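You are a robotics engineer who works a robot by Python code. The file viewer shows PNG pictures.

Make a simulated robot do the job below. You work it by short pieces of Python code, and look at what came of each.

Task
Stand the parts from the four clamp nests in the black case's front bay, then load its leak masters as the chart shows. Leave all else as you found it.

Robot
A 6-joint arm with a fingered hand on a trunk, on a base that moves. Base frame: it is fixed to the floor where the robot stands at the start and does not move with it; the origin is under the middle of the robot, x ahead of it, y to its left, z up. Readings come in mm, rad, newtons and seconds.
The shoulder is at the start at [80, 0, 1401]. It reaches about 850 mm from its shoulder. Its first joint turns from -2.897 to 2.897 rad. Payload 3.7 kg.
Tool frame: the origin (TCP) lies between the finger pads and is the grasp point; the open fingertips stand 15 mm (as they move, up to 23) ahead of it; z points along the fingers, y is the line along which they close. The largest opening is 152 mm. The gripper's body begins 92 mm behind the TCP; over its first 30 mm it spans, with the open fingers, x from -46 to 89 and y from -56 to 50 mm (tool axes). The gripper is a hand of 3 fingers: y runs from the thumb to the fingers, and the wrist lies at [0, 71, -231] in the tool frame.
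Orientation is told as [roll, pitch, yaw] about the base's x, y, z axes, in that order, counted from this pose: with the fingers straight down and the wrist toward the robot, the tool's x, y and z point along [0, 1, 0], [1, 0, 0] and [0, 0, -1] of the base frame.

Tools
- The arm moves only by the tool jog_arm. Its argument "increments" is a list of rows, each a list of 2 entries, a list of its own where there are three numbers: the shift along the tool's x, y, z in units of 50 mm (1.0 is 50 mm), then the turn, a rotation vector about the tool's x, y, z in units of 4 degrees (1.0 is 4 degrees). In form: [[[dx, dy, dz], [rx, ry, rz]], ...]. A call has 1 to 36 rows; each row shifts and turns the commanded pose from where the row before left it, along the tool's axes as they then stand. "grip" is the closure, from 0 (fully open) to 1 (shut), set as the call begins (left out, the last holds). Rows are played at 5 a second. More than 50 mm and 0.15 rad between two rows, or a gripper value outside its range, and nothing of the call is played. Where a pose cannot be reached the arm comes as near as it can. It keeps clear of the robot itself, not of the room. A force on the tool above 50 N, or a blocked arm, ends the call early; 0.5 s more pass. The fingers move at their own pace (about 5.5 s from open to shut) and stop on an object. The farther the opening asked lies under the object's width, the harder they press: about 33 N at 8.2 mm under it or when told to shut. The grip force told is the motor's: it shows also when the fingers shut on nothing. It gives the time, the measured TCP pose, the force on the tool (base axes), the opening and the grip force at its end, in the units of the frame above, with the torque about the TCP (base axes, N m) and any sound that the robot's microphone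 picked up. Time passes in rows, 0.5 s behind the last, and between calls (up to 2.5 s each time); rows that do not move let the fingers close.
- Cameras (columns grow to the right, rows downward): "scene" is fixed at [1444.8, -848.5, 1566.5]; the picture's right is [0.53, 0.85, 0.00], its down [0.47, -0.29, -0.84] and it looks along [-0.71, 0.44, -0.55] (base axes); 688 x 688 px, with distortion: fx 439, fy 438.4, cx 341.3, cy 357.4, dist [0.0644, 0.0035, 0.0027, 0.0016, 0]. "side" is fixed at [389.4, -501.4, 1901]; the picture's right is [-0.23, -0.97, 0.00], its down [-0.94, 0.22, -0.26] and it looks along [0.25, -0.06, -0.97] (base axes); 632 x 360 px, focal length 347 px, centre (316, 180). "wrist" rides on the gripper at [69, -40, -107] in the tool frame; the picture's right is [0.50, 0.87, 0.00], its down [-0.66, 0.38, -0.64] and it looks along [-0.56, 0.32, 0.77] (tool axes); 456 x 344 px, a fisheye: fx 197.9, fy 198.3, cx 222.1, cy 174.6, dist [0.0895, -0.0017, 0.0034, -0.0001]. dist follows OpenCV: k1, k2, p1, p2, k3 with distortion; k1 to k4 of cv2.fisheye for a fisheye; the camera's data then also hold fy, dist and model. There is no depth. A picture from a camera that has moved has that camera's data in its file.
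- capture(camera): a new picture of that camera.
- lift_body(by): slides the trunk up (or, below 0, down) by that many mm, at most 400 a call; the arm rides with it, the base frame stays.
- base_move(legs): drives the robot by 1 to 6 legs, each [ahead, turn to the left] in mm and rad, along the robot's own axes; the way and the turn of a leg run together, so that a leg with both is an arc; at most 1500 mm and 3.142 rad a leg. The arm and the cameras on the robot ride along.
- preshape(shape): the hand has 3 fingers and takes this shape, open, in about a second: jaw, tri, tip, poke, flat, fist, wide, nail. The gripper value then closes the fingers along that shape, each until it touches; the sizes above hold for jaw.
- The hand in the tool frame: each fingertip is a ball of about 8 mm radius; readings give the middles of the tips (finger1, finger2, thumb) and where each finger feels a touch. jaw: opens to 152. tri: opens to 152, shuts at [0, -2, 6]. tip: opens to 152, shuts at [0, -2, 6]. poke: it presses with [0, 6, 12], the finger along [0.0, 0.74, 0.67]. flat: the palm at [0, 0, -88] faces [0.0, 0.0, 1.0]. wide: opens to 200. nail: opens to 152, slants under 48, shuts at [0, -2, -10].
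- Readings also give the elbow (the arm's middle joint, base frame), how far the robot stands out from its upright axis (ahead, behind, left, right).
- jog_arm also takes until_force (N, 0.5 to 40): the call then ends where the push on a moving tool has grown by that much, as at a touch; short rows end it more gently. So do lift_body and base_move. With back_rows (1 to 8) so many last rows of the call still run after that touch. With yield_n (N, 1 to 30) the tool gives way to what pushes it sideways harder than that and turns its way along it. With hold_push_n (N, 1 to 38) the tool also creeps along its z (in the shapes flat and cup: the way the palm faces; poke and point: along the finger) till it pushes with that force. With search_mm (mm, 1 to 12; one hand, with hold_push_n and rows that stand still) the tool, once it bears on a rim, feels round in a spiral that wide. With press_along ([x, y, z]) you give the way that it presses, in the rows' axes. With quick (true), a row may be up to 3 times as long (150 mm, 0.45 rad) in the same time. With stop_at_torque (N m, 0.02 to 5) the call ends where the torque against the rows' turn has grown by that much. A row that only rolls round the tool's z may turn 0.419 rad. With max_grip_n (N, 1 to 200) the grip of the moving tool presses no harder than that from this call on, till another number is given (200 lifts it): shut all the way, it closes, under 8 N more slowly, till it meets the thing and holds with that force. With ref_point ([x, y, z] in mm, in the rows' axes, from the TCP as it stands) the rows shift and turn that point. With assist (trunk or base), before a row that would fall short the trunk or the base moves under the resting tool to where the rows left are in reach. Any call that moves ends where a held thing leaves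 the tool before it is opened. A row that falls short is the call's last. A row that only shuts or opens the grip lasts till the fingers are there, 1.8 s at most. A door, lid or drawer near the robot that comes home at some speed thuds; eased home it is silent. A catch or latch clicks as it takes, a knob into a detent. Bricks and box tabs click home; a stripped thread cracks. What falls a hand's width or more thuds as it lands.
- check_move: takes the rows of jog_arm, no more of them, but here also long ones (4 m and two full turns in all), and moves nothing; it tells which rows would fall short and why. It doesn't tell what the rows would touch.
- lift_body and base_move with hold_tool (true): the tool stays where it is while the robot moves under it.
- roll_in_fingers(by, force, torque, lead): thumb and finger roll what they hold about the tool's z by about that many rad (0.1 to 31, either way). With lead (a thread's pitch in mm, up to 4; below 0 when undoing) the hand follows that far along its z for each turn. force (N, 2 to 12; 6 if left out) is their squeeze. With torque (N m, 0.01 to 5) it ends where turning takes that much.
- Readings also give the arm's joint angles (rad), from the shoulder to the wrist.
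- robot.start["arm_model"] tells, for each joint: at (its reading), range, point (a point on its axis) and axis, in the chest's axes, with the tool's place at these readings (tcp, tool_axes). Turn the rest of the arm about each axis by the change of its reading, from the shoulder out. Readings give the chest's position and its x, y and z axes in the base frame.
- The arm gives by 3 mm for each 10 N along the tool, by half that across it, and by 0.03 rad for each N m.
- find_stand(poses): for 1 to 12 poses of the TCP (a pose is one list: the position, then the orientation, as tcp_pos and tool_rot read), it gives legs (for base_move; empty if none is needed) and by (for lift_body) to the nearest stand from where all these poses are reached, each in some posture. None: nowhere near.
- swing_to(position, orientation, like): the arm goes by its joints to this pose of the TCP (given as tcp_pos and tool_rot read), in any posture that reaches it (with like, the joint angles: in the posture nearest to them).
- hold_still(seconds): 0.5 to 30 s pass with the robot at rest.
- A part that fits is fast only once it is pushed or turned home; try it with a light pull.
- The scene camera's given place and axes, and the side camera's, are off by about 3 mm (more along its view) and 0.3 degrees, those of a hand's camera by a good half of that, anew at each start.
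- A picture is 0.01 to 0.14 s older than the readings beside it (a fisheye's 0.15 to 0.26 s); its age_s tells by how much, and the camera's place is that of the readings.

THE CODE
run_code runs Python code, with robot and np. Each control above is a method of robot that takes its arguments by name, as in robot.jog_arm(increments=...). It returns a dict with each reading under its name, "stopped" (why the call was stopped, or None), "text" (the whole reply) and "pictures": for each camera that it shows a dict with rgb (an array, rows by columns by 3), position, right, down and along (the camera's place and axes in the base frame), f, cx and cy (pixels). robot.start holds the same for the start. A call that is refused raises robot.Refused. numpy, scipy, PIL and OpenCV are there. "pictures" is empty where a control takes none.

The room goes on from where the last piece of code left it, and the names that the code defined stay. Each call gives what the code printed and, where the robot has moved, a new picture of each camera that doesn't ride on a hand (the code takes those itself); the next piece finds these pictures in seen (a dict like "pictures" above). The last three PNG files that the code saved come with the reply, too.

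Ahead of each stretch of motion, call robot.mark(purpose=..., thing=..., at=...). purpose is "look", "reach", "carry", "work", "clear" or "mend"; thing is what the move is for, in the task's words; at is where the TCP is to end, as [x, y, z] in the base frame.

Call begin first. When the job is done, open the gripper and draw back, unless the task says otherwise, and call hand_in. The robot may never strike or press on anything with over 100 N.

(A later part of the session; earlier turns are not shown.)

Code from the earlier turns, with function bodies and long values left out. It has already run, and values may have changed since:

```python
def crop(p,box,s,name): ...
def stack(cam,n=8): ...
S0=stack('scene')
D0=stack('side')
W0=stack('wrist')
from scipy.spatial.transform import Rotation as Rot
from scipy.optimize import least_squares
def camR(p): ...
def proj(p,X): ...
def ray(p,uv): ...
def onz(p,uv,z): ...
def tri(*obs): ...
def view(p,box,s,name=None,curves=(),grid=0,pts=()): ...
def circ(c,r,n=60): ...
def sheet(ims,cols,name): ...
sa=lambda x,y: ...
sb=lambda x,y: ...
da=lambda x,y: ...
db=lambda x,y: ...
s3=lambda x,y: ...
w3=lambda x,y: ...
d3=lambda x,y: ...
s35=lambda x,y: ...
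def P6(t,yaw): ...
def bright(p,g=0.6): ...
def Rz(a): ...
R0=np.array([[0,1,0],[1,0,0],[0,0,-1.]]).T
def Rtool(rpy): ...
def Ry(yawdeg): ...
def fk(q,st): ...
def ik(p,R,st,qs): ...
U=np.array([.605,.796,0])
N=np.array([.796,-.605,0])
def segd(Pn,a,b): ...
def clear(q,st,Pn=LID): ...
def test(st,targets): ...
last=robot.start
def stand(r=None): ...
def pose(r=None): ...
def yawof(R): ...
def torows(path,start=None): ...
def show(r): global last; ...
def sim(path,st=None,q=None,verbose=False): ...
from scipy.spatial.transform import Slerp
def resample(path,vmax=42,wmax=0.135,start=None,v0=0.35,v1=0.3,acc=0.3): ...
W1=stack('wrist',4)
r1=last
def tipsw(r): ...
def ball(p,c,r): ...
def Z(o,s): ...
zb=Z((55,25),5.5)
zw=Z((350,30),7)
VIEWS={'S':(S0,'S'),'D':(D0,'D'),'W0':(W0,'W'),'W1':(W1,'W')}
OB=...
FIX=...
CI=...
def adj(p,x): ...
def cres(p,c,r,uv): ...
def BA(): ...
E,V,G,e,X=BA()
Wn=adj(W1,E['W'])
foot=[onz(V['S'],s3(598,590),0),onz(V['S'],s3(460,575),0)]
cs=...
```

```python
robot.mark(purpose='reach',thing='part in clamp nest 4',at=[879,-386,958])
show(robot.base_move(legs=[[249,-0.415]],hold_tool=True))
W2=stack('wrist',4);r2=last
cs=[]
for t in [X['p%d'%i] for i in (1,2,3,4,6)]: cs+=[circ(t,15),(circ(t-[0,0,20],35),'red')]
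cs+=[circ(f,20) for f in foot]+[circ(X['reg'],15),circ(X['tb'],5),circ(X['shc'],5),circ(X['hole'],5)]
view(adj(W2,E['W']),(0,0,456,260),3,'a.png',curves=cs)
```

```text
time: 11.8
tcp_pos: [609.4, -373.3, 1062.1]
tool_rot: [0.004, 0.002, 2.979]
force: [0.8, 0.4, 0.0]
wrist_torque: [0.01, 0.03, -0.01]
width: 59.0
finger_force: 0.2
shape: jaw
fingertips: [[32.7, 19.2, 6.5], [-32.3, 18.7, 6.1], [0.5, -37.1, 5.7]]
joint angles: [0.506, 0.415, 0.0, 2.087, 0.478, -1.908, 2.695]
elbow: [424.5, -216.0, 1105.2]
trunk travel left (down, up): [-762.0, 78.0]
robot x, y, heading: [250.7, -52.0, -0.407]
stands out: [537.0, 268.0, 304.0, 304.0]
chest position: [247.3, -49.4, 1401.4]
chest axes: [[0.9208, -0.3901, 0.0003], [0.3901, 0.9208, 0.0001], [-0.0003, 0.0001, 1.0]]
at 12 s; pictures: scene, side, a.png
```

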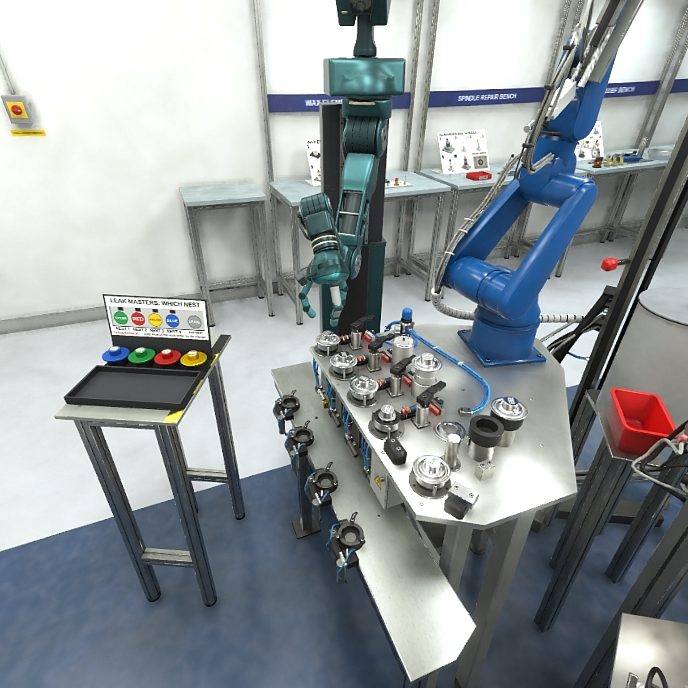

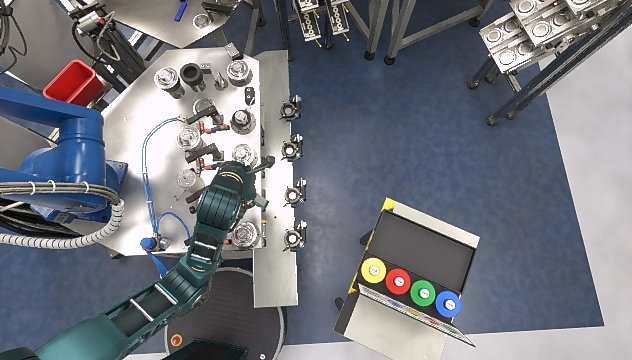

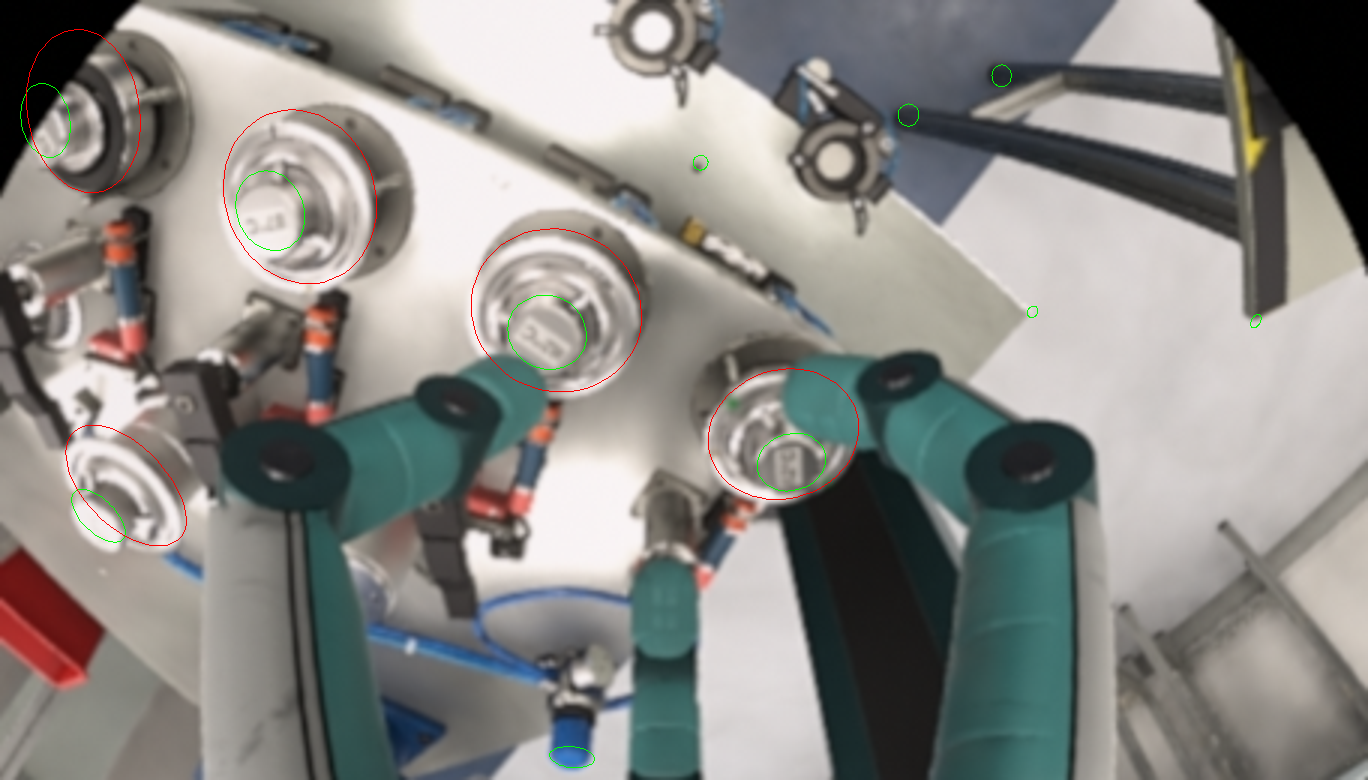

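```python
def curve(pts,yaw,rad=60,start=None,yspan=(0,1),Rend=None):
    p0,Ra=start or pose(); P_=[p0]+[np.array(p,float) for p in pts]; out=[p0]
    rads=rad if isinstance(rad,(list,tuple)) else [rad]*len(pts)
    for i in range(1,len(P_)-1):
        a,b,c=P_[i-1],P_[i],P_[i+1];la=np.linalg.norm(b-a);lc=np.linalg.norm(c-b);r=rads[i-1]
        ra,rc=r if isinstance(r,tuple) else (r,r)
        A_=b+(a-b)/la*min(ra,la*(1 if i==1 else .5));C_=b+(c-b)/lc*min(rc,lc*(1 if i==len(P_)-2 else .5))
        out+=list(np.linspace(out[-1],A_,12)[1:])+[(1-t)**2*A_+2*t*(1-t)*b+t*t*C_ for t in np.linspace(0,1,14)[1:]]
    out+=list(np.linspace(out[-1],P_[-1],12)[1:]);out=np.array(out)
    s=np.r_[0,np.cumsum(np.linalg.norm(np.diff(out,axis=0),axis=1))];s/=s[-1]
    w=np.clip((s-yspan[0])/(yspan[1]-yspan[0]),0,1);w=.5*w+.5*(3*w*w-2*w**3)
    sl=Slerp([0,1],Rot.from_matrix([Ra,Ry(yaw) if Rend is None else Rend]))
    return [(p,sl(x).as_matrix()) for p,x in zip(out[1:],w[1:])]
ZR=[[0,0,0],[0,0,0]]
def go(path,still=1,**kw):
    return show(robot.jog_arm(increments=torows(path)+[ZR]*still,**kw))
show(robot.lift_body(by=-50))
pp=resample(curve([[879,-385.5,1005],[879,-385.5,985]],177,rad=[(90,20)]));sim(pp)
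go(pp,still=2)
W3=stack('wrist',4);r3=last
t=X['p4'];cs=[circ(t,15),(circ(t-[0,0,17],18.5),'red'),(circ(t-[0,0,20],28),'cyan'),(circ(t-[0,0,50],40),'yellow')]
view(adj(W3,E['W']),(0,0,456,344),3,'a.png',curves=cs)
view(adj(W3,E['W']),(150,60,300,210),7,'b.png',curves=cs+[(ball(W3,c,8),'blue') for c in tipsw(last)],grid=10)
```

```text
time: 13.0
tcp_pos: [610.5, -371.0, 1012.7]
tool_rot: [0.002, 0.001, 2.982]
force: [0.7, 0.3, -0.7]
wrist_torque: [-0.02, 0.01, 0.02]
width: 59.0
finger_force: 0.0
shape: jaw
fingertips: [[32.7, 19.2, 6.5], [-32.3, 18.7, 6.1], [0.5, -37.1, 5.7]]
joint angles: [0.506, 0.417, 0.0, 2.089, 0.48, -1.911, 2.698]
elbow: [426.2, -213.7, 1054.0]
trunk travel left (down, up): [-712.0, 128.0]
robot x, y, heading: [250.7, -52.0, -0.405]
stands out: [537.0, 268.0, 304.0, 304.0]
chest position: [248.9, -51.4, 1349.6]
chest axes: [[0.9211, -0.3893, 0.0], [0.3893, 0.9211, 0.0001], [0.0, -0.0001, 1.0]]
n 9 err 0.0 {'up': 328, 'fore': 300, 'fl': 334, 'palm': 324, 'cam': 347} qmin [ 0.15  0.44  0.    0.77  0.33 -1.89  2.6 ] qmax [ 0.47  1.01  0.    2.04  0.46 -1.16  2.72]
time: 15.3
tcp_pos: [877.7, -386.5, 985.6]
tool_rot: [0.001, -0.003, 3.085]
force: [-1.0, 0.4, 0.9]
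mean force: [0.1, -0.12, -0.4]
wrist_torque: [-0.01, -0.03, 0.01]
width: 59.0
finger_force: 0.1
shape: jaw
fingertips: [[32.7, 19.2, 6.5], [-32.3, 18.7, 6.1], [0.5, -37.1, 5.7]]
joint angles: [0.155, 1.018, 0.0, 0.742, 0.342, -1.148, 2.599]
elbow: [583.1, -246.8, 1202.2]
joints allow a turn about the tool's z of: [0.349, -0.349]
trunk travel left (down, up): [-712.0, 128.0]
robot x, y, heading: [250.7, -52.0, -0.405]
stands out: [798.0, 268.0, 304.0, 304.0]
chest position: [248.8, -51.4, 1349.6]
chest axes: [[0.9211, -0.3894, 0.0], [0.3894, 0.9211, 0.0002], [-0.0001, -0.0001, 1.0]]
at 15 s; pictures: scene, side, a.png, b.png
```

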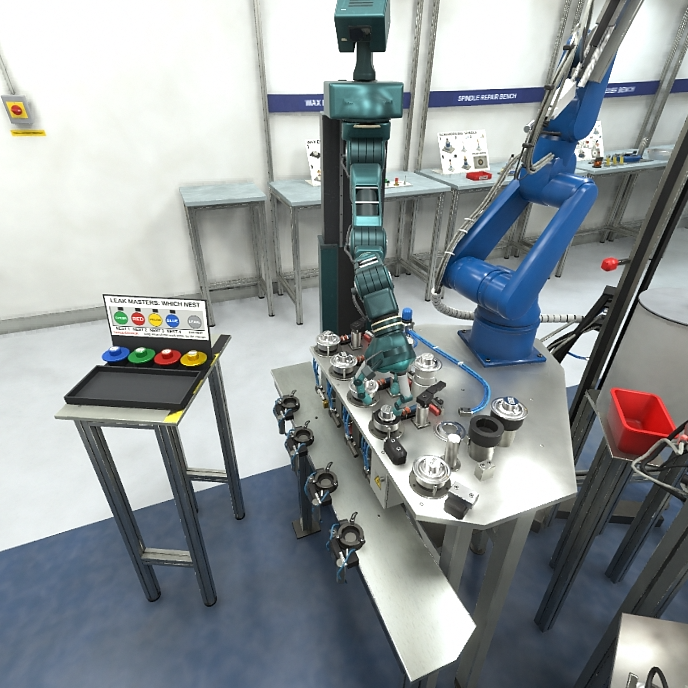

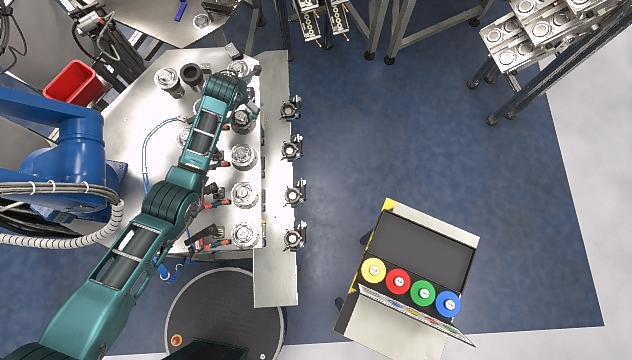

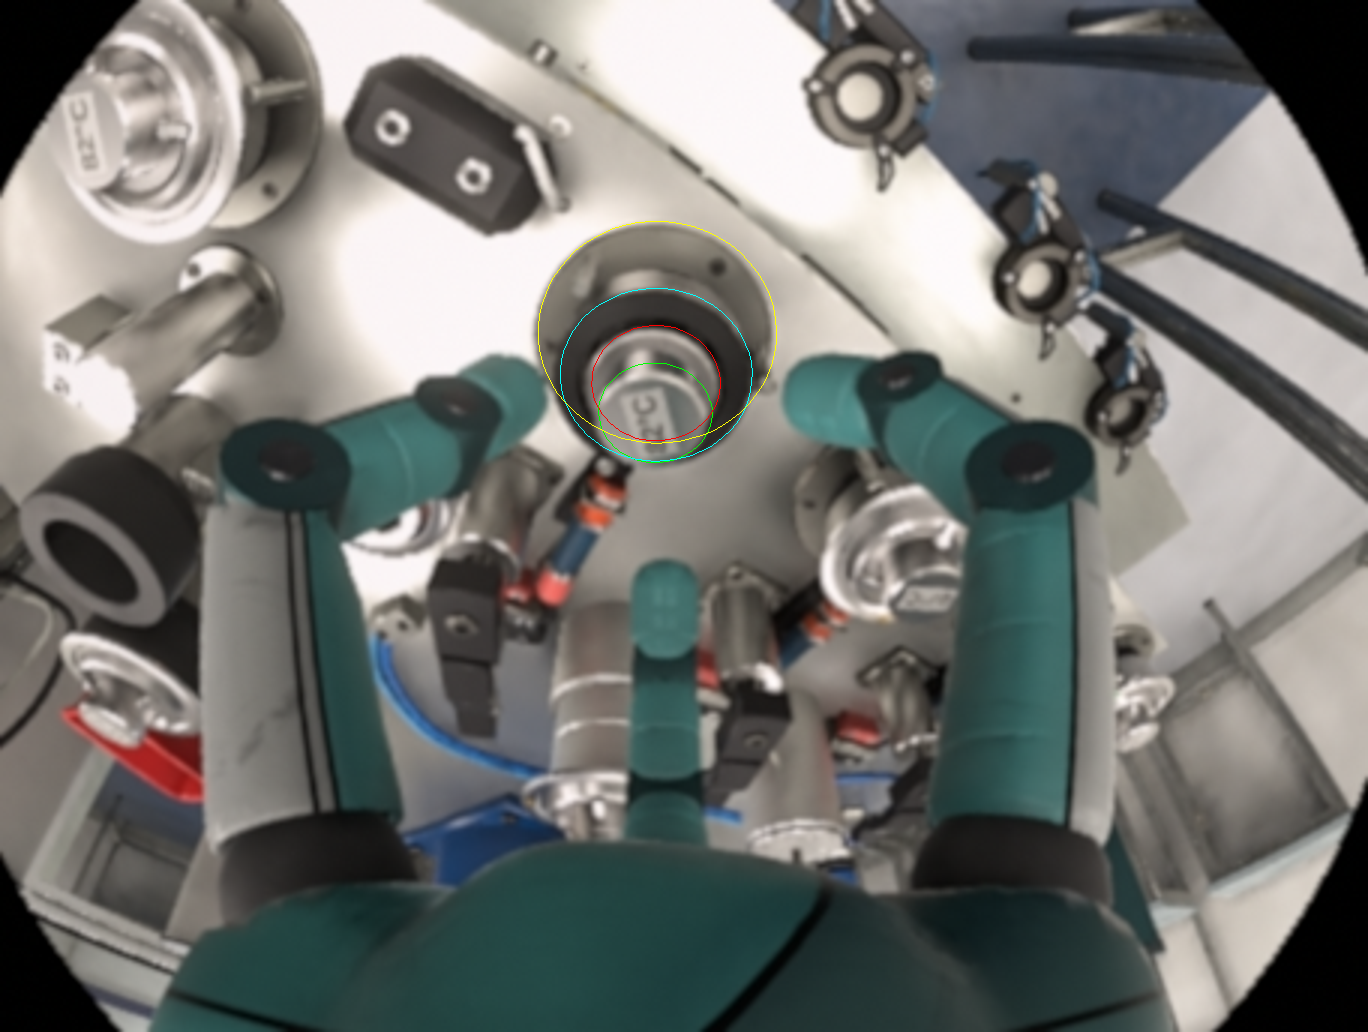

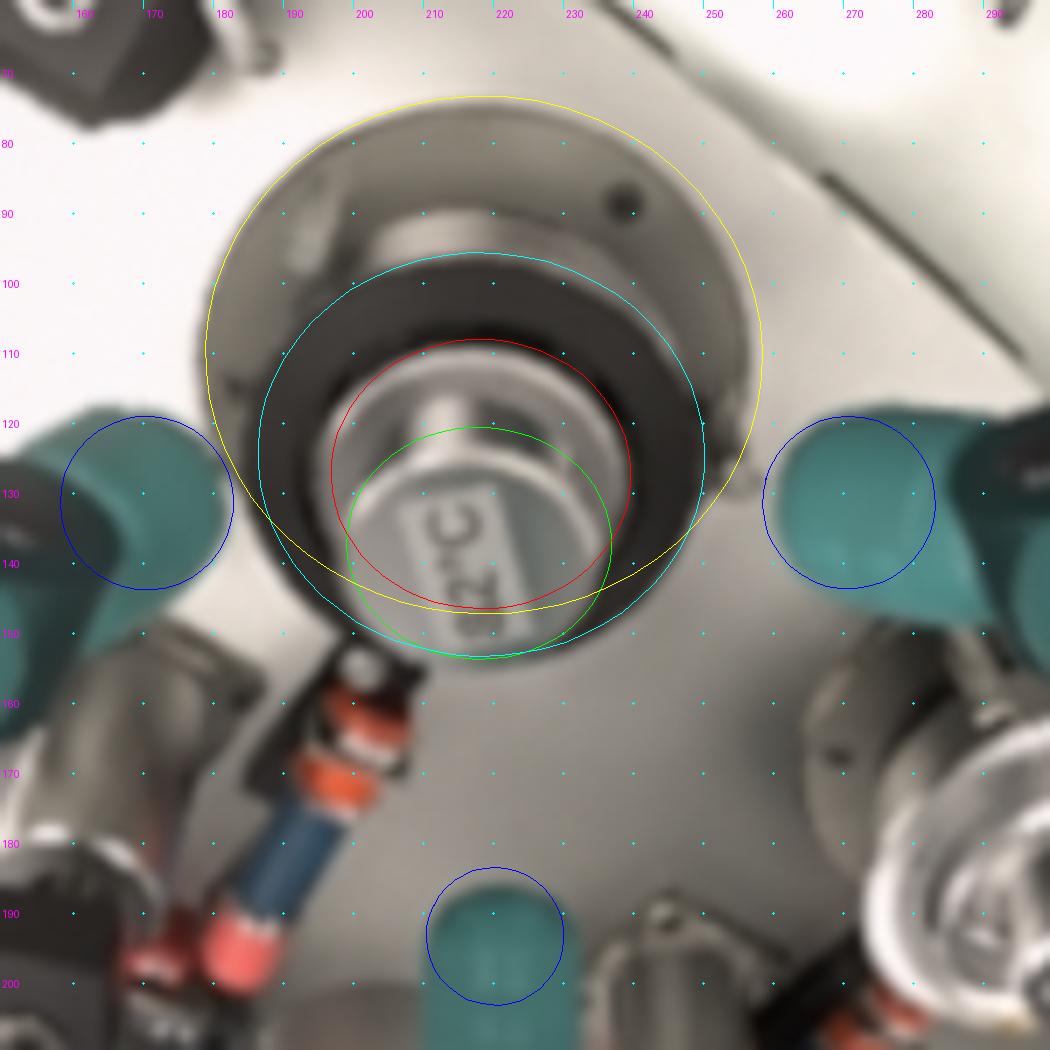

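```python
a40=np.radians(40); er=np.array([.5,np.sqrt(3)/2,0]); eh=np.array([-np.sqrt(3)/2,.5,0]); ez=np.array([0,0,1.])
CT=dict(position=np.array([69.3,-40,-107]),right=er,down=np.cos(a40)*eh-np.sin(a40)*ez,along=np.sin(a40)*eh+np.cos(a40)*ez)
EW=np.array([0.4,0.9,0.3,0,-0.1,0.1])
def wcam(w,r=None):
    p,R=pose(r);q=dict(w);q['position']=p+R@CT['position']
    for k in ('right','down','along'):q[k]=R@CT[k]
    return adj(q,EW)
def fitc(p,uv,c0,r=None,z=None):
    def un(x): return np.array([x[0],x[1],z if z is not None else x[2]]),(r if (r is not None) else x[2])
    s=least_squares(lambda x:cres(p,*un(x),uv),[c0[0],c0[1],c0[2] if z is None else 25]);c,rr=un(s.x);return c.round(2),round(rr,2),round(np.std(s.fun),2)
w=wcam(W3);z7=Z((150,60),7)
pl=z7([(196,370),(225,250),(320,145),(480,99),(630,140),(725,240),(756,360),(215,465)])
ring=z7([(252,450),(290,345),(370,280),(475,256),(590,288),(670,365),(700,460),(660,580),(300,590)])
hub=z7([(323,470),(355,400),(410,358),(475,346),(550,365),(610,420),(628,480)])
top=z7([(339,550),(370,485),(420,452),(475,443),(540,460),(590,505),(605,560)])
print('plate',fitc(w,pl,t,r=40),fitc(w,pl,t,z=905))
print('ring',fitc(w,ring,t,z=935),fitc(w,ring,t,z=937))
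print('hub',fitc(w,hub,t,z=938),fitc(w,hub,t,z=940))
print('top',fitc(w,top,t,z=955),fitc(w,top,t,z=957),fitc(w,top,t,z=957,r=15))
view(w,(150,60,300,230),6,'b.png',curves=[(ball(w,c,8),'blue') for c in tipsw(last)]+[circ(np.r_[pose()[0][:2],957],15),circ(np.r_[pose()[0][:2],905],40)],grid=10)
s=adj(seen['scene'],E['S']);view(s,(340,340,440,450),9,'a.png',curves=[(ball(s,c,8),'blue') for c in tipsw(last)]+cs)
```

```text
plate (array([ 881.59, -386.18,  908.14]), 40, np.float64(0.31)) (array([ 881.05, -384.97,  905.  ]), np.float64(40.68), np.float64(0.31))
ring (array([ 880.9 , -385.23,  935.  ]), np.float64(28.38), np.float64(0.2)) (array([ 881.31, -386.14,  937.  ]), np.float64(28.02), np.float64(0.2))
hub (array([ 880.66, -385.03,  938.  ]), np.float64(18.93), np.float64(0.09)) (array([ 881.08, -385.96,  940.  ]), np.float64(18.69), np.float64(0.09))
top (array([ 880.36, -384.27,  955.  ]), np.float64(15.22), np.float64(0.06)) (array([ 880.84, -385.33,  957.  ]), np.float64(15.0), np.float64(0.06)) (array([ 880.84, -385.32,  957.  ]), 15, np.float64(0.06))
at 15 s; pictures: b.png, a.png
```

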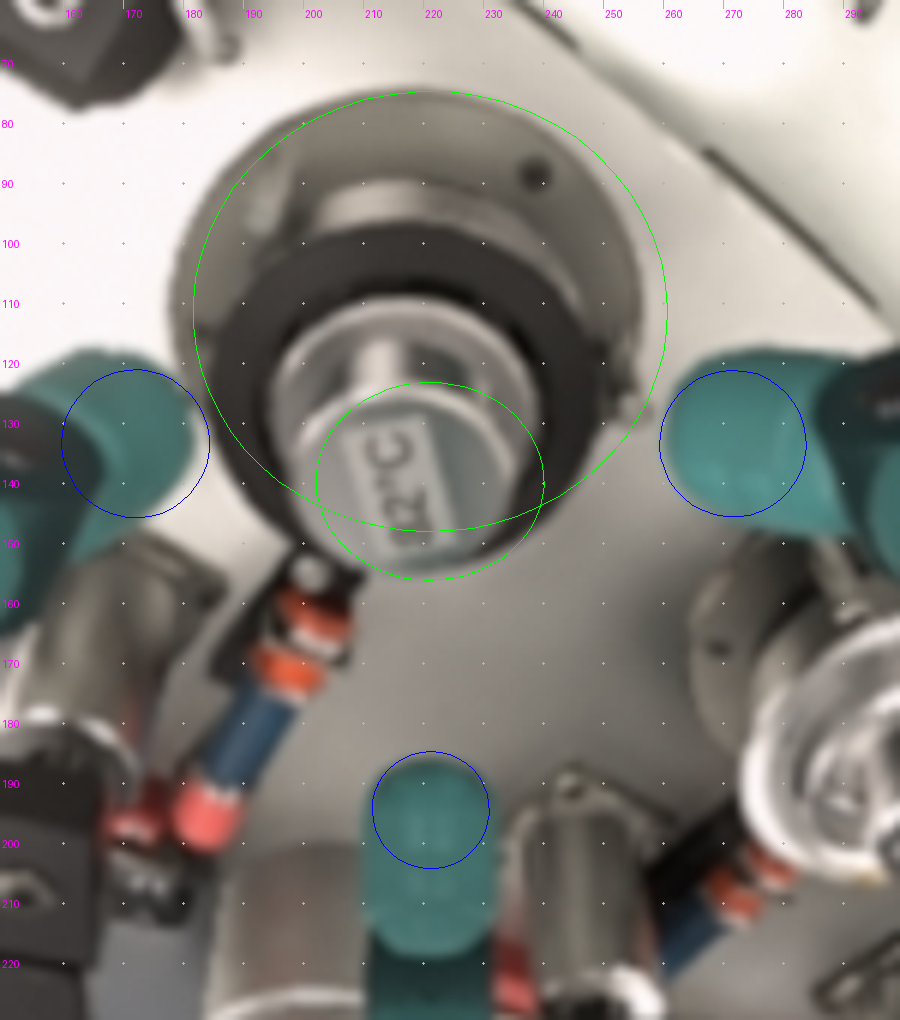

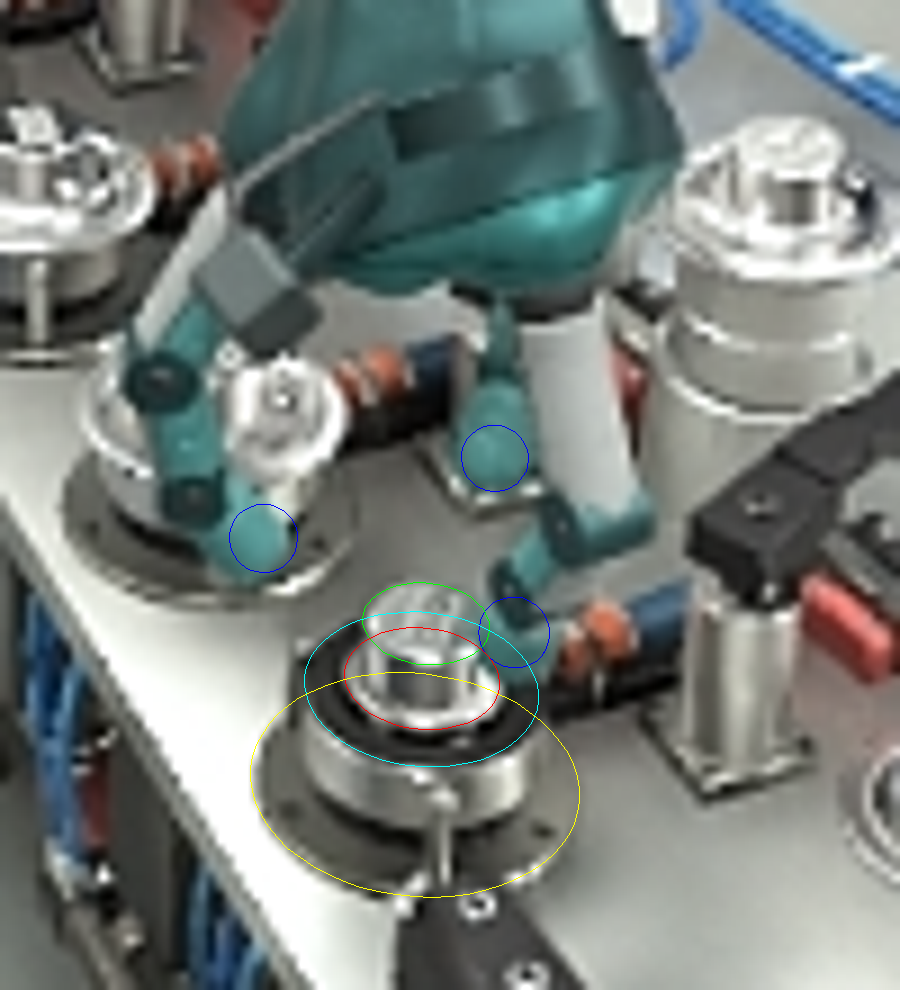

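```python
pp=resample(curve([[880.8,-385.3,956.5]],177),vmax=12)
go(pp,still=0,grip=0.69)
show(robot.jog_arm(increments=[ZR],grip=1.0,max_grip_n=20))
W4=stack('wrist',4);r4=last;w=wcam(W4)
view(w,(140,60,310,230),6,'b.png',curves=[(ball(w,c,8),'blue') for c in tipsw(last)]+[circ(np.r_[pose()[0][:2],957],15),circ(np.r_[pose()[0][:2],905],40.6),circ(np.r_[pose()[0][:2],935],28.4)],grid=10)
s=adj(robot.capture(camera='scene')['pictures']['scene'],E['S']);view(s,(340,340,440,450),9,'a.png')
```

```text
time: 16.4
tcp_pos: [880.0, -386.4, 955.3]
tool_rot: [0.0, -0.001, 3.085]
force: [0.0, -1.0, -0.4]
wrist_torque: [-0.01, -0.02, -0.01]
width: 45.8
finger_force: 0.0
shape: jaw
fingertips: [[26.2, 14.7, 6.2], [-26.6, 15.4, 6.2], [0.0, -31.0, 5.4]]
joint angles: [0.152, 1.025, 0.0, 0.614, 0.363, -1.033, 2.557]
elbow: [585.2, -245.5, 1203.3]
joints allow a turn about the tool's z of: [0.349, -0.175]
trunk travel left (down, up): [-712.0, 128.0]
robot x, y, heading: [250.7, -52.0, -0.405]
stands out: [800.0, 268.0, 304.0, 304.0]
chest position: [249.0, -51.5, 1349.6]
chest axes: [[0.9211, -0.3894, -0.0001], [0.3894, 0.9211, 0.0001], [0.0001, -0.0002, 1.0]]
time: 18.2
tcp_pos: [880.3, -386.5, 955.3]
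tool_rot: [-0.002, -0.003, 3.096]
force: [0.6, 0.8, 0.9]
mean force: [0.05, 0.0, 0.18]
wrist_torque: [0.01, 0.02, 0.02]
width: 24.1
finger_force: 14.2
shape: jaw
fingertips: [[15.7, 9.2, 4.8], [-19.3, 11.4, 5.7], [-0.5, -19.6, 6.5]]
touch: [[10.7, 6.9, 4.7], [-14.7, 8.5, 5.7], [-0.8, -13.9, 5.6]]
joint angles: [0.152, 1.028, 0.0, 0.607, 0.37, -1.033, 2.545]
elbow: [586.8, -241.5, 1205.9]
joints allow a turn about the tool's z of: [0.349, -0.175]
trunk travel left (down, up): [-712.0, 128.0]
robot x, y, heading: [250.7, -52.0, -0.405]
stands out: [800.0, 268.0, 304.0, 304.0]
chest position: [249.0, -51.4, 1349.6]
chest axes: [[0.9211, -0.3894, -0.0001], [0.3894, 0.9211, 0.0], [0.0001, -0.0001, 1.0]]
at 18 s; pictures: scene, side, b.png, a.png
```

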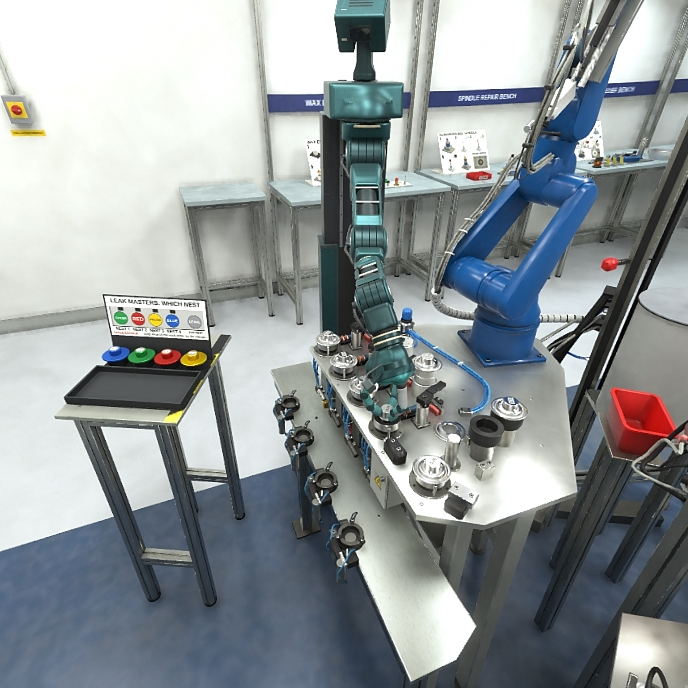

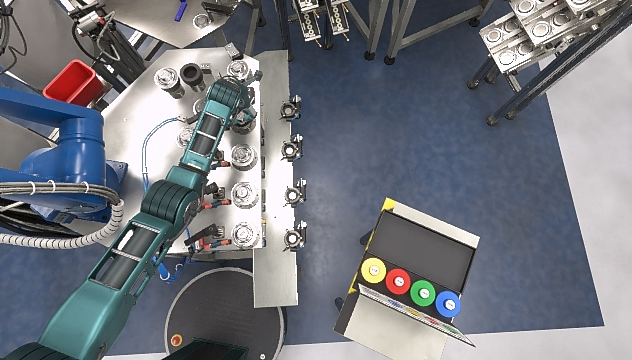

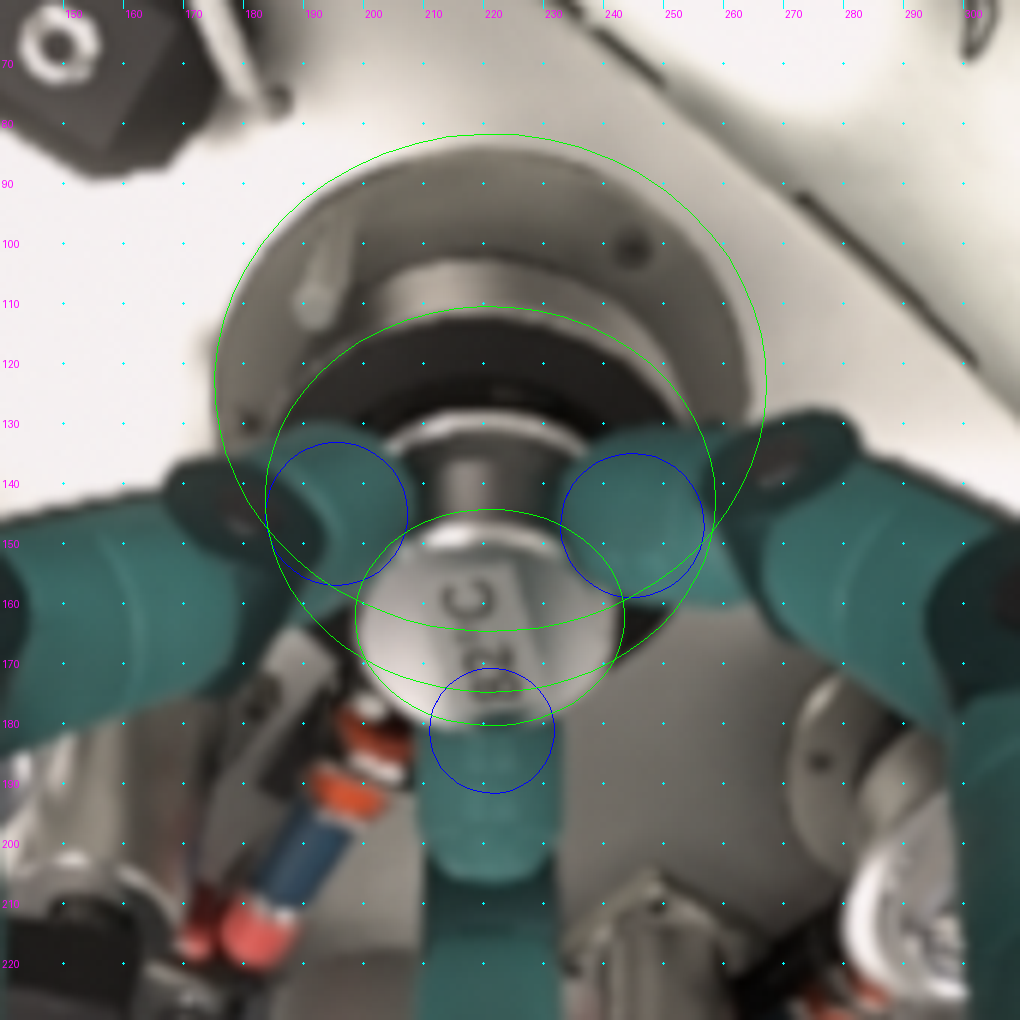

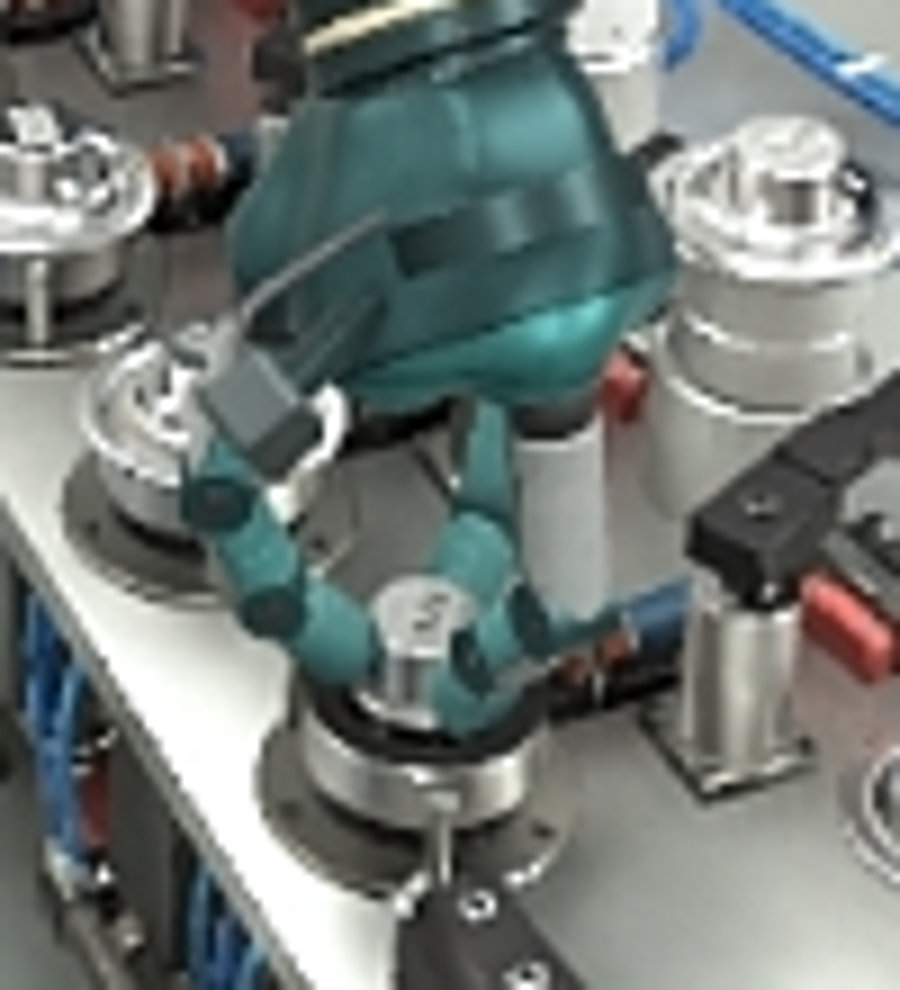

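```python
def legpath(st,legs,n=8):
    x,y,h,z=st;out=[]
    for a,t in legs:
        for i in range(n):
            x+=a/n*np.cos(h+t/n/2);y+=a/n*np.sin(h+t/n/2);h+=t/n;out.append([x,y,h,z])
    return out
def simhold(p,R,sts,q):
    Q=[];em=0;cl={}
    for s_ in sts:
        q,e=ik(p,R,s_,q);Q.append(q);em=max(em,e)
        for k,v in clear(q,s_).items(): cl[k]=min(cl.get(k,1e9),round(v))
    Q=np.array(Q);print('hold err %.1f'%em,Q.min(0).round(2),Q.max(0).round(2),cl,'plate',min(np.hypot(s_[0]-375,s_[1]-321) for s_ in sts),sts[-1]);return q
c=[onz(V['S'],u,5) for u in [(292,522),(297,538),(320,530)]];print('plate corner',c[0]+c[2]-c[1],foot)
legs=[[0,np.radians(25.3)+0.402],[-245.5,np.radians(46)],[0,np.radians(-116.3)]]
H=np.array([590,-495,1010.])
p,R=pose()
lift=resample(curve([p+[0,0,30]],177.4),vmax=14,v1=1)
pp=lift+resample(curve([p+[0,0,55],H],185,rad=[(25,70)],start=lift[-1]),start=lift[-1])
q=sim(pp);simhold(H,Ry(185),legpath(stand(),legs),q)
robot.mark(purpose='carry',thing='part from clamp nest 4 to the front bay',at=[465,-741,895])
go(pp,still=2)
W5=stack('wrist',4);r5=last;view(W5,(0,0,456,344),3,'b.png')
s=adj(stack('scene',4),E['S']);u=proj(s,pose()[0])[0].astype(int)
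sheet([view(s,(u[0]-30,u[1]-25,u[0]+30,u[1]+35),10,curves=[circ(pose()[0]-[0,0,h],18.5) for h in (17,)],grid=10),view(s,(355,390,415,450),10,grid=10)],2,'a.png')
```

```text
plate corner [ 386.414 -325.395    5.   ] [array([ 224.428, -592.582,   -0.   ]), array([  98.67 , -745.645,    0.   ])]
n 13 err 0.0 {'up': 253, 'fore': 208, 'fl': 242, 'palm': 234, 'cam': 299} qmin [ 0.15  0.66  0.    0.65  0.35 -1.89  2.27] qmax [ 0.73  1.02  0.    1.59  0.69 -1.07  2.6 ]
hold err 0.0 [-0.26  0.58  0.    1.12  0.38 -1.88  2.11] [ 1.96  0.89  0.    1.77  0.69 -1.51  2.71] {'up': 138, 'fore': 134, 'fl': 242, 'palm': 234, 'cam': 299} plate 393.1383471502112 [np.float64(90.33319551006343), np.float64(-230.21397432847397), np.float64(-0.7833660802851674), 1349.6]
time: 21.7
tcp_pos: [589.7, -490.4, 1007.1]
tool_rot: [0.004, 0.006, -3.059]
force: [-0.4, 0.0, -1.1]
mean force: [-0.6, -0.06, -0.38]
wrist_torque: [-0.04, -0.02, -0.01]
width: 23.8
finger_force: 19.7
shape: jaw
fingertips: [[15.0, 8.9, 5.2], [-19.3, 11.4, 5.7], [-0.5, -19.6, 6.5]]
touch: [[10.7, 6.4, 4.1], [-15.2, 7.7, 6.1], [-1.1, -13.6, 5.7]]
joint angles: [0.73, 0.648, 0.0, 1.604, 0.689, -1.876, 2.271]
elbow: [423.2, -291.2, 1100.4]
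joints allow a turn about the tool's z of: [0.873, -0.175]
trunk travel left (down, up): [-712.0, 128.0]
robot x, y, heading: [250.7, -52.0, -0.405]
stands out: [581.0, 268.0, 304.0, 364.0]
chest position: [248.9, -51.5, 1349.6]
chest axes: [[0.9211, -0.3894, 0.0], [0.3894, 0.9211, 0.0002], [0.0, -0.0002, 1.0]]
at 22 s; pictures: scene, side, b.png, a.png
```

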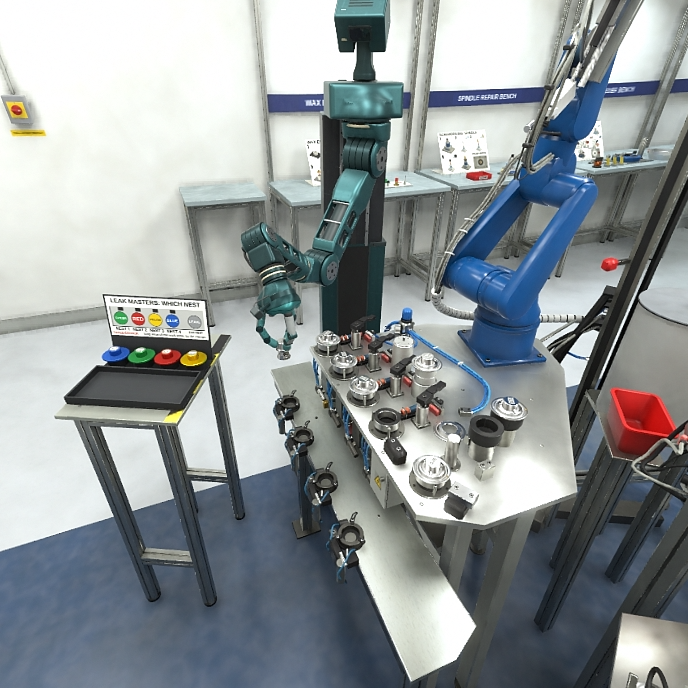

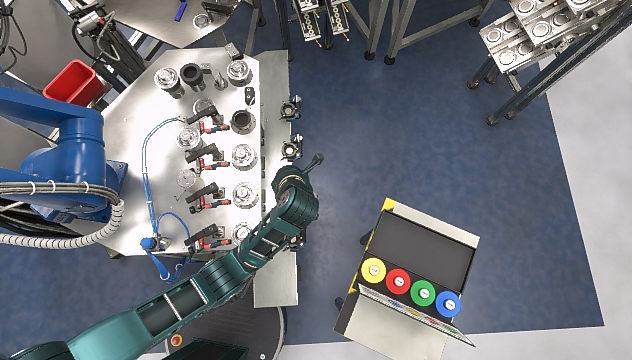

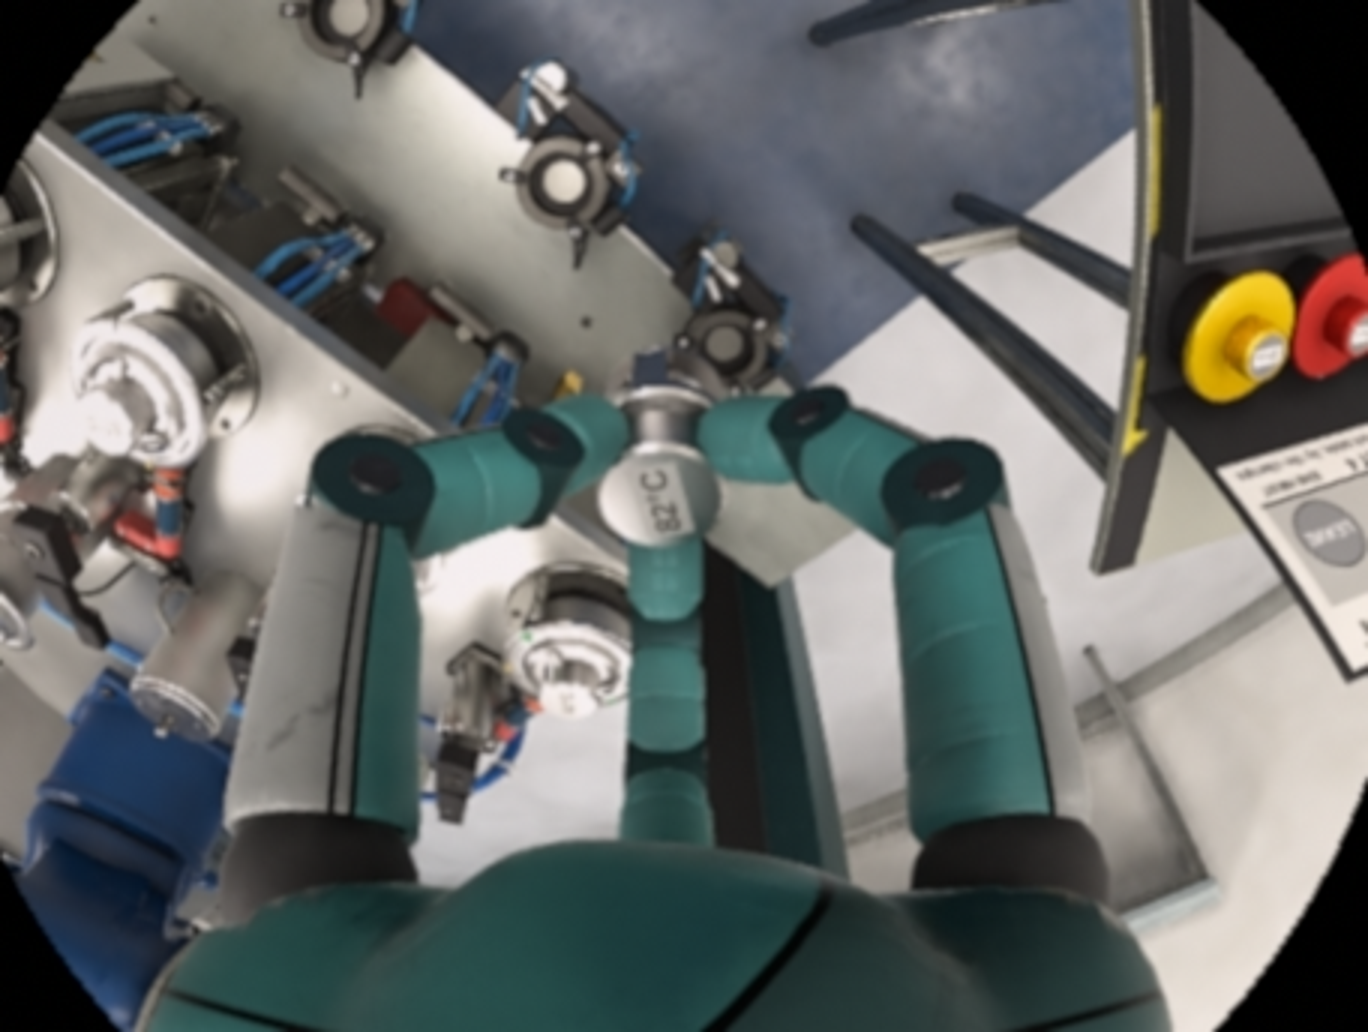

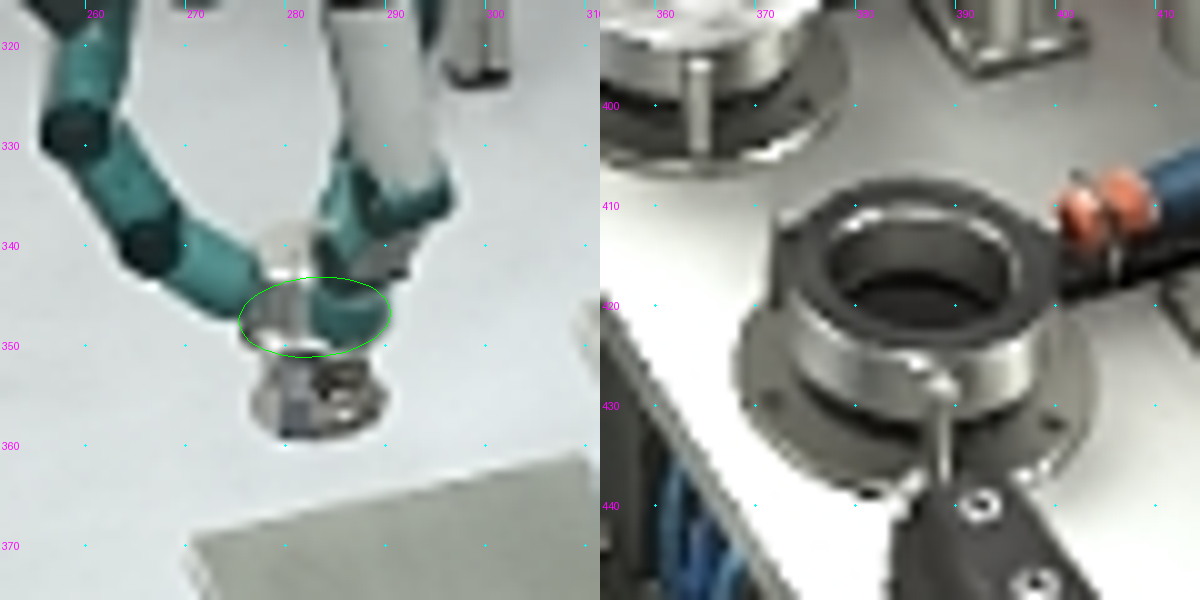

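```python
print(min(np.hypot(s_[0]-386,s_[1]+325) for s_ in legpath(stand(),legs)))
show(robot.base_move(legs=[[float(a),float(b)] for a,b in legs],hold_tool=True))
s=adj(stack('scene',4),E['S']);u=proj(s,pose()[0])[0].astype(int)
view(s,(u[0]-30,u[1]-25,u[0]+30,u[1]+35),12,'a.png',curves=[circ(pose()[0]-[0,0,h],r) for h,r in ((-1,15),(40,17))],grid=10)
a,b,_=fk(np.array(last['joint angles']),stand());print(a,Rot.from_matrix(b@R0.T).as_euler('xyz'))
for n,a,b in [('bay fl',(85,705),(818,380)),('bay fr',(792,750),(262,147)),('bay br',(905,548),(155,400)),('bay bl',(280,512),(730,655)),('lid bottom',(965,410),(108,590))]: print(n,*tri((V['S'],sa(*a)),(V['D'],da(*b))))
```

```text
305.93898084422
time: 52.4
tcp_pos: [587.6, -492.9, 1007.0]
tool_rot: [0.003, 0.002, -3.069]
force: [-0.4, -0.2, -0.5]
wrist_torque: [0.0, 0.03, 0.01]
width: 23.7
finger_force: 14.2
shape: jaw
fingertips: [[15.6, 9.0, 5.6], [-19.3, 11.4, 5.7], [-0.5, -19.6, 6.5]]
touch: [[11.2, 6.2, 6.4], [-14.5, 7.5, 6.0], [-0.6, -13.9, 6.2]]
joint angles: [-0.279, 0.578, 0.0, 1.749, 0.367, -1.705, 2.719]
elbow: [331.0, -393.2, 1085.2]
trunk travel left (down, up): [-711.0, 129.0]
robot x, y, heading: [84.1, -228.3, -0.799]
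stands out: [649.0, 268.0, 304.0, 304.0]
chest position: [86.2, -229.3, 1351.0]
chest axes: [[0.7, -0.7141, -0.0001], [0.7141, 0.7, -0.0001], [0.0001, 0.0, 1.0]]
[ 587.429 -494.46  1007.876] [ 0.004  0.002 -3.069]
bay fl [ 350.142 -972.556  875.344] [array([0.73, 0.07]), array([ 0.55, -0.04])]
bay fr [ 523.116 -741.139  870.643] [array([-0.28,  0.01]), array([-0.21,  0.  ])]
bay br [ 414.545 -658.405  875.704] [array([ 1.07, -0.05]), array([0.95, 0.03])]
bay bl [ 239.675 -888.513  876.039] [array([0.76, 0.08]), array([ 0.68, -0.01])]
lid bottom [ 336.606 -607.992  890.628] [array([-0.44,  0.02]), array([-0.43, -0.03])]
at 52 s; pictures: scene, side, a.png
```

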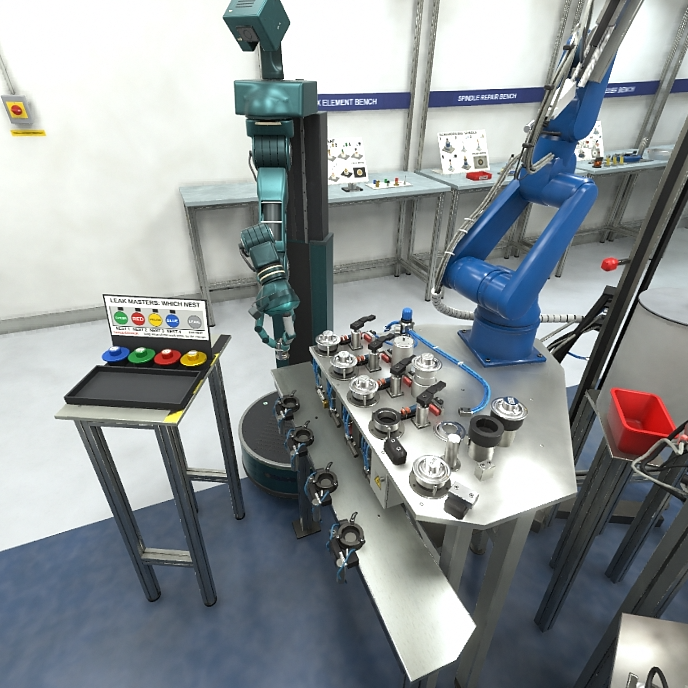

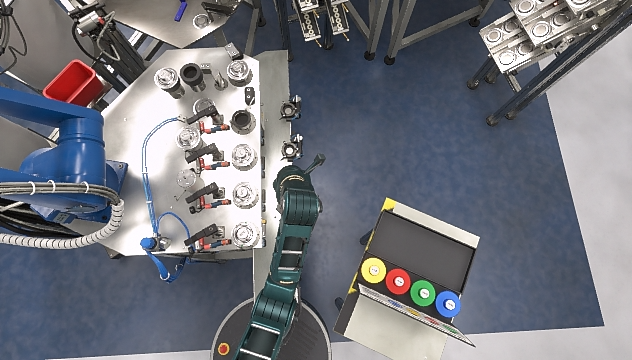

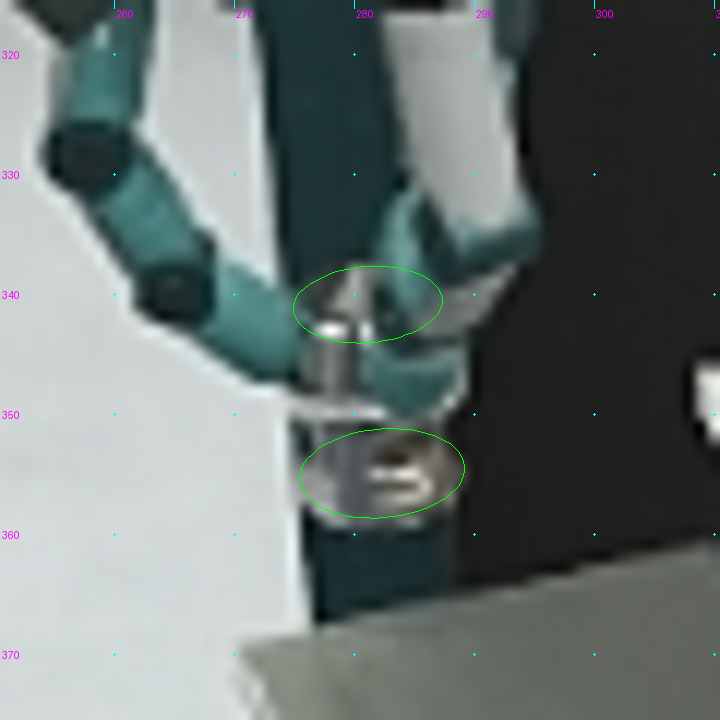

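```python
LT=[np.array([146,-821,1036.]),np.array([322,-589,1036.])]
LID=np.array([LT[0]+(LT[1]-LT[0])*a+b*(N*29-[0,0,170]) for a in np.linspace(0,1,30) for b in np.linspace(0,1,15)])
BC=np.array([381.8,-815.1,0]);EZ=np.array([0,0,1.])
SP={4:(107,22),1:(52,-19),2:(-21,19),3:(-94,-19)}
spot=lambda k,z:BC+SP[k][0]*U+SP[k][1]*N+z*EZ
EST=[np.array([587.5,-493.3,1007.3]),Rtool([0.003,0.003,-3.069])]
def blend(a,b,g):
    return [a[0]+(b[0]-a[0])*g,Slerp([0,1],Rot.from_matrix([a[1],b[1]]))(g*.7).as_matrix()]
def brief(r):
    global last;last=r
    keep=[l for l in r['text'].split('\n') if not l.startswith(('shape','elbow','trunk','robot x','stands','chest axes','joints allow'))];print(' | '.join(keep));return r
def go(path,still=0,**kw):
    global EST
    r=brief(robot.jog_arm(increments=torows(path,start=tuple(EST))+[ZR]*still,**kw))
    if r['stopped']: EST=[pose()[0],blend(EST,pose(),.3)[1]]
    else:
        e=path[-1] if len(path) else EST; print('   off aim',pose()[0]-e[0]); EST=blend(e,pose(),.35)
    return r
for y in (190,200,205,210):
    q=sim(resample(curve([spot(4,965),spot(4,897)],y,rad=[(130,50)],start=tuple(EST)),start=tuple(EST)))
```

```text
n 10 err 0.0 {'up': 64, 'fore': 13, 'fl': 132, 'palm': 138, 'cam': 246} qmin [-0.24  0.57  0.    0.87  0.39 -1.71  1.88] qmax [ 0.28  0.8   0.    1.74  0.66 -1.44  2.68]
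n 10 err 0.0 {'up': 64, 'fore': 25, 'fl': 140, 'palm': 138, 'cam': 249} qmin [-0.24  0.58  0.    0.73  0.4  -1.73  1.69] qmax [ 0.29  0.86  0.    1.74  0.69 -1.5   2.68]
n 10 err 0.0 {'up': 65, 'fore': 31, 'fl': 144, 'palm': 138, 'cam': 250} qmin [-0.24  0.58  0.    0.65  0.4  -1.75  1.6 ] qmax [ 0.29  0.9   0.    1.74  0.7  -1.52  2.68]
n 10 err 0.0 {'up': 66, 'fore': 32, 'fl': 147, 'palm': 138, 'cam': 250} qmin [-0.23  0.58  0.    0.54  0.4  -1.77  1.49] qmax [ 0.29  0.95  0.    1.74  0.71 -1.54  2.67]
at 52 s; pictures: none, as the robot has not moved
```

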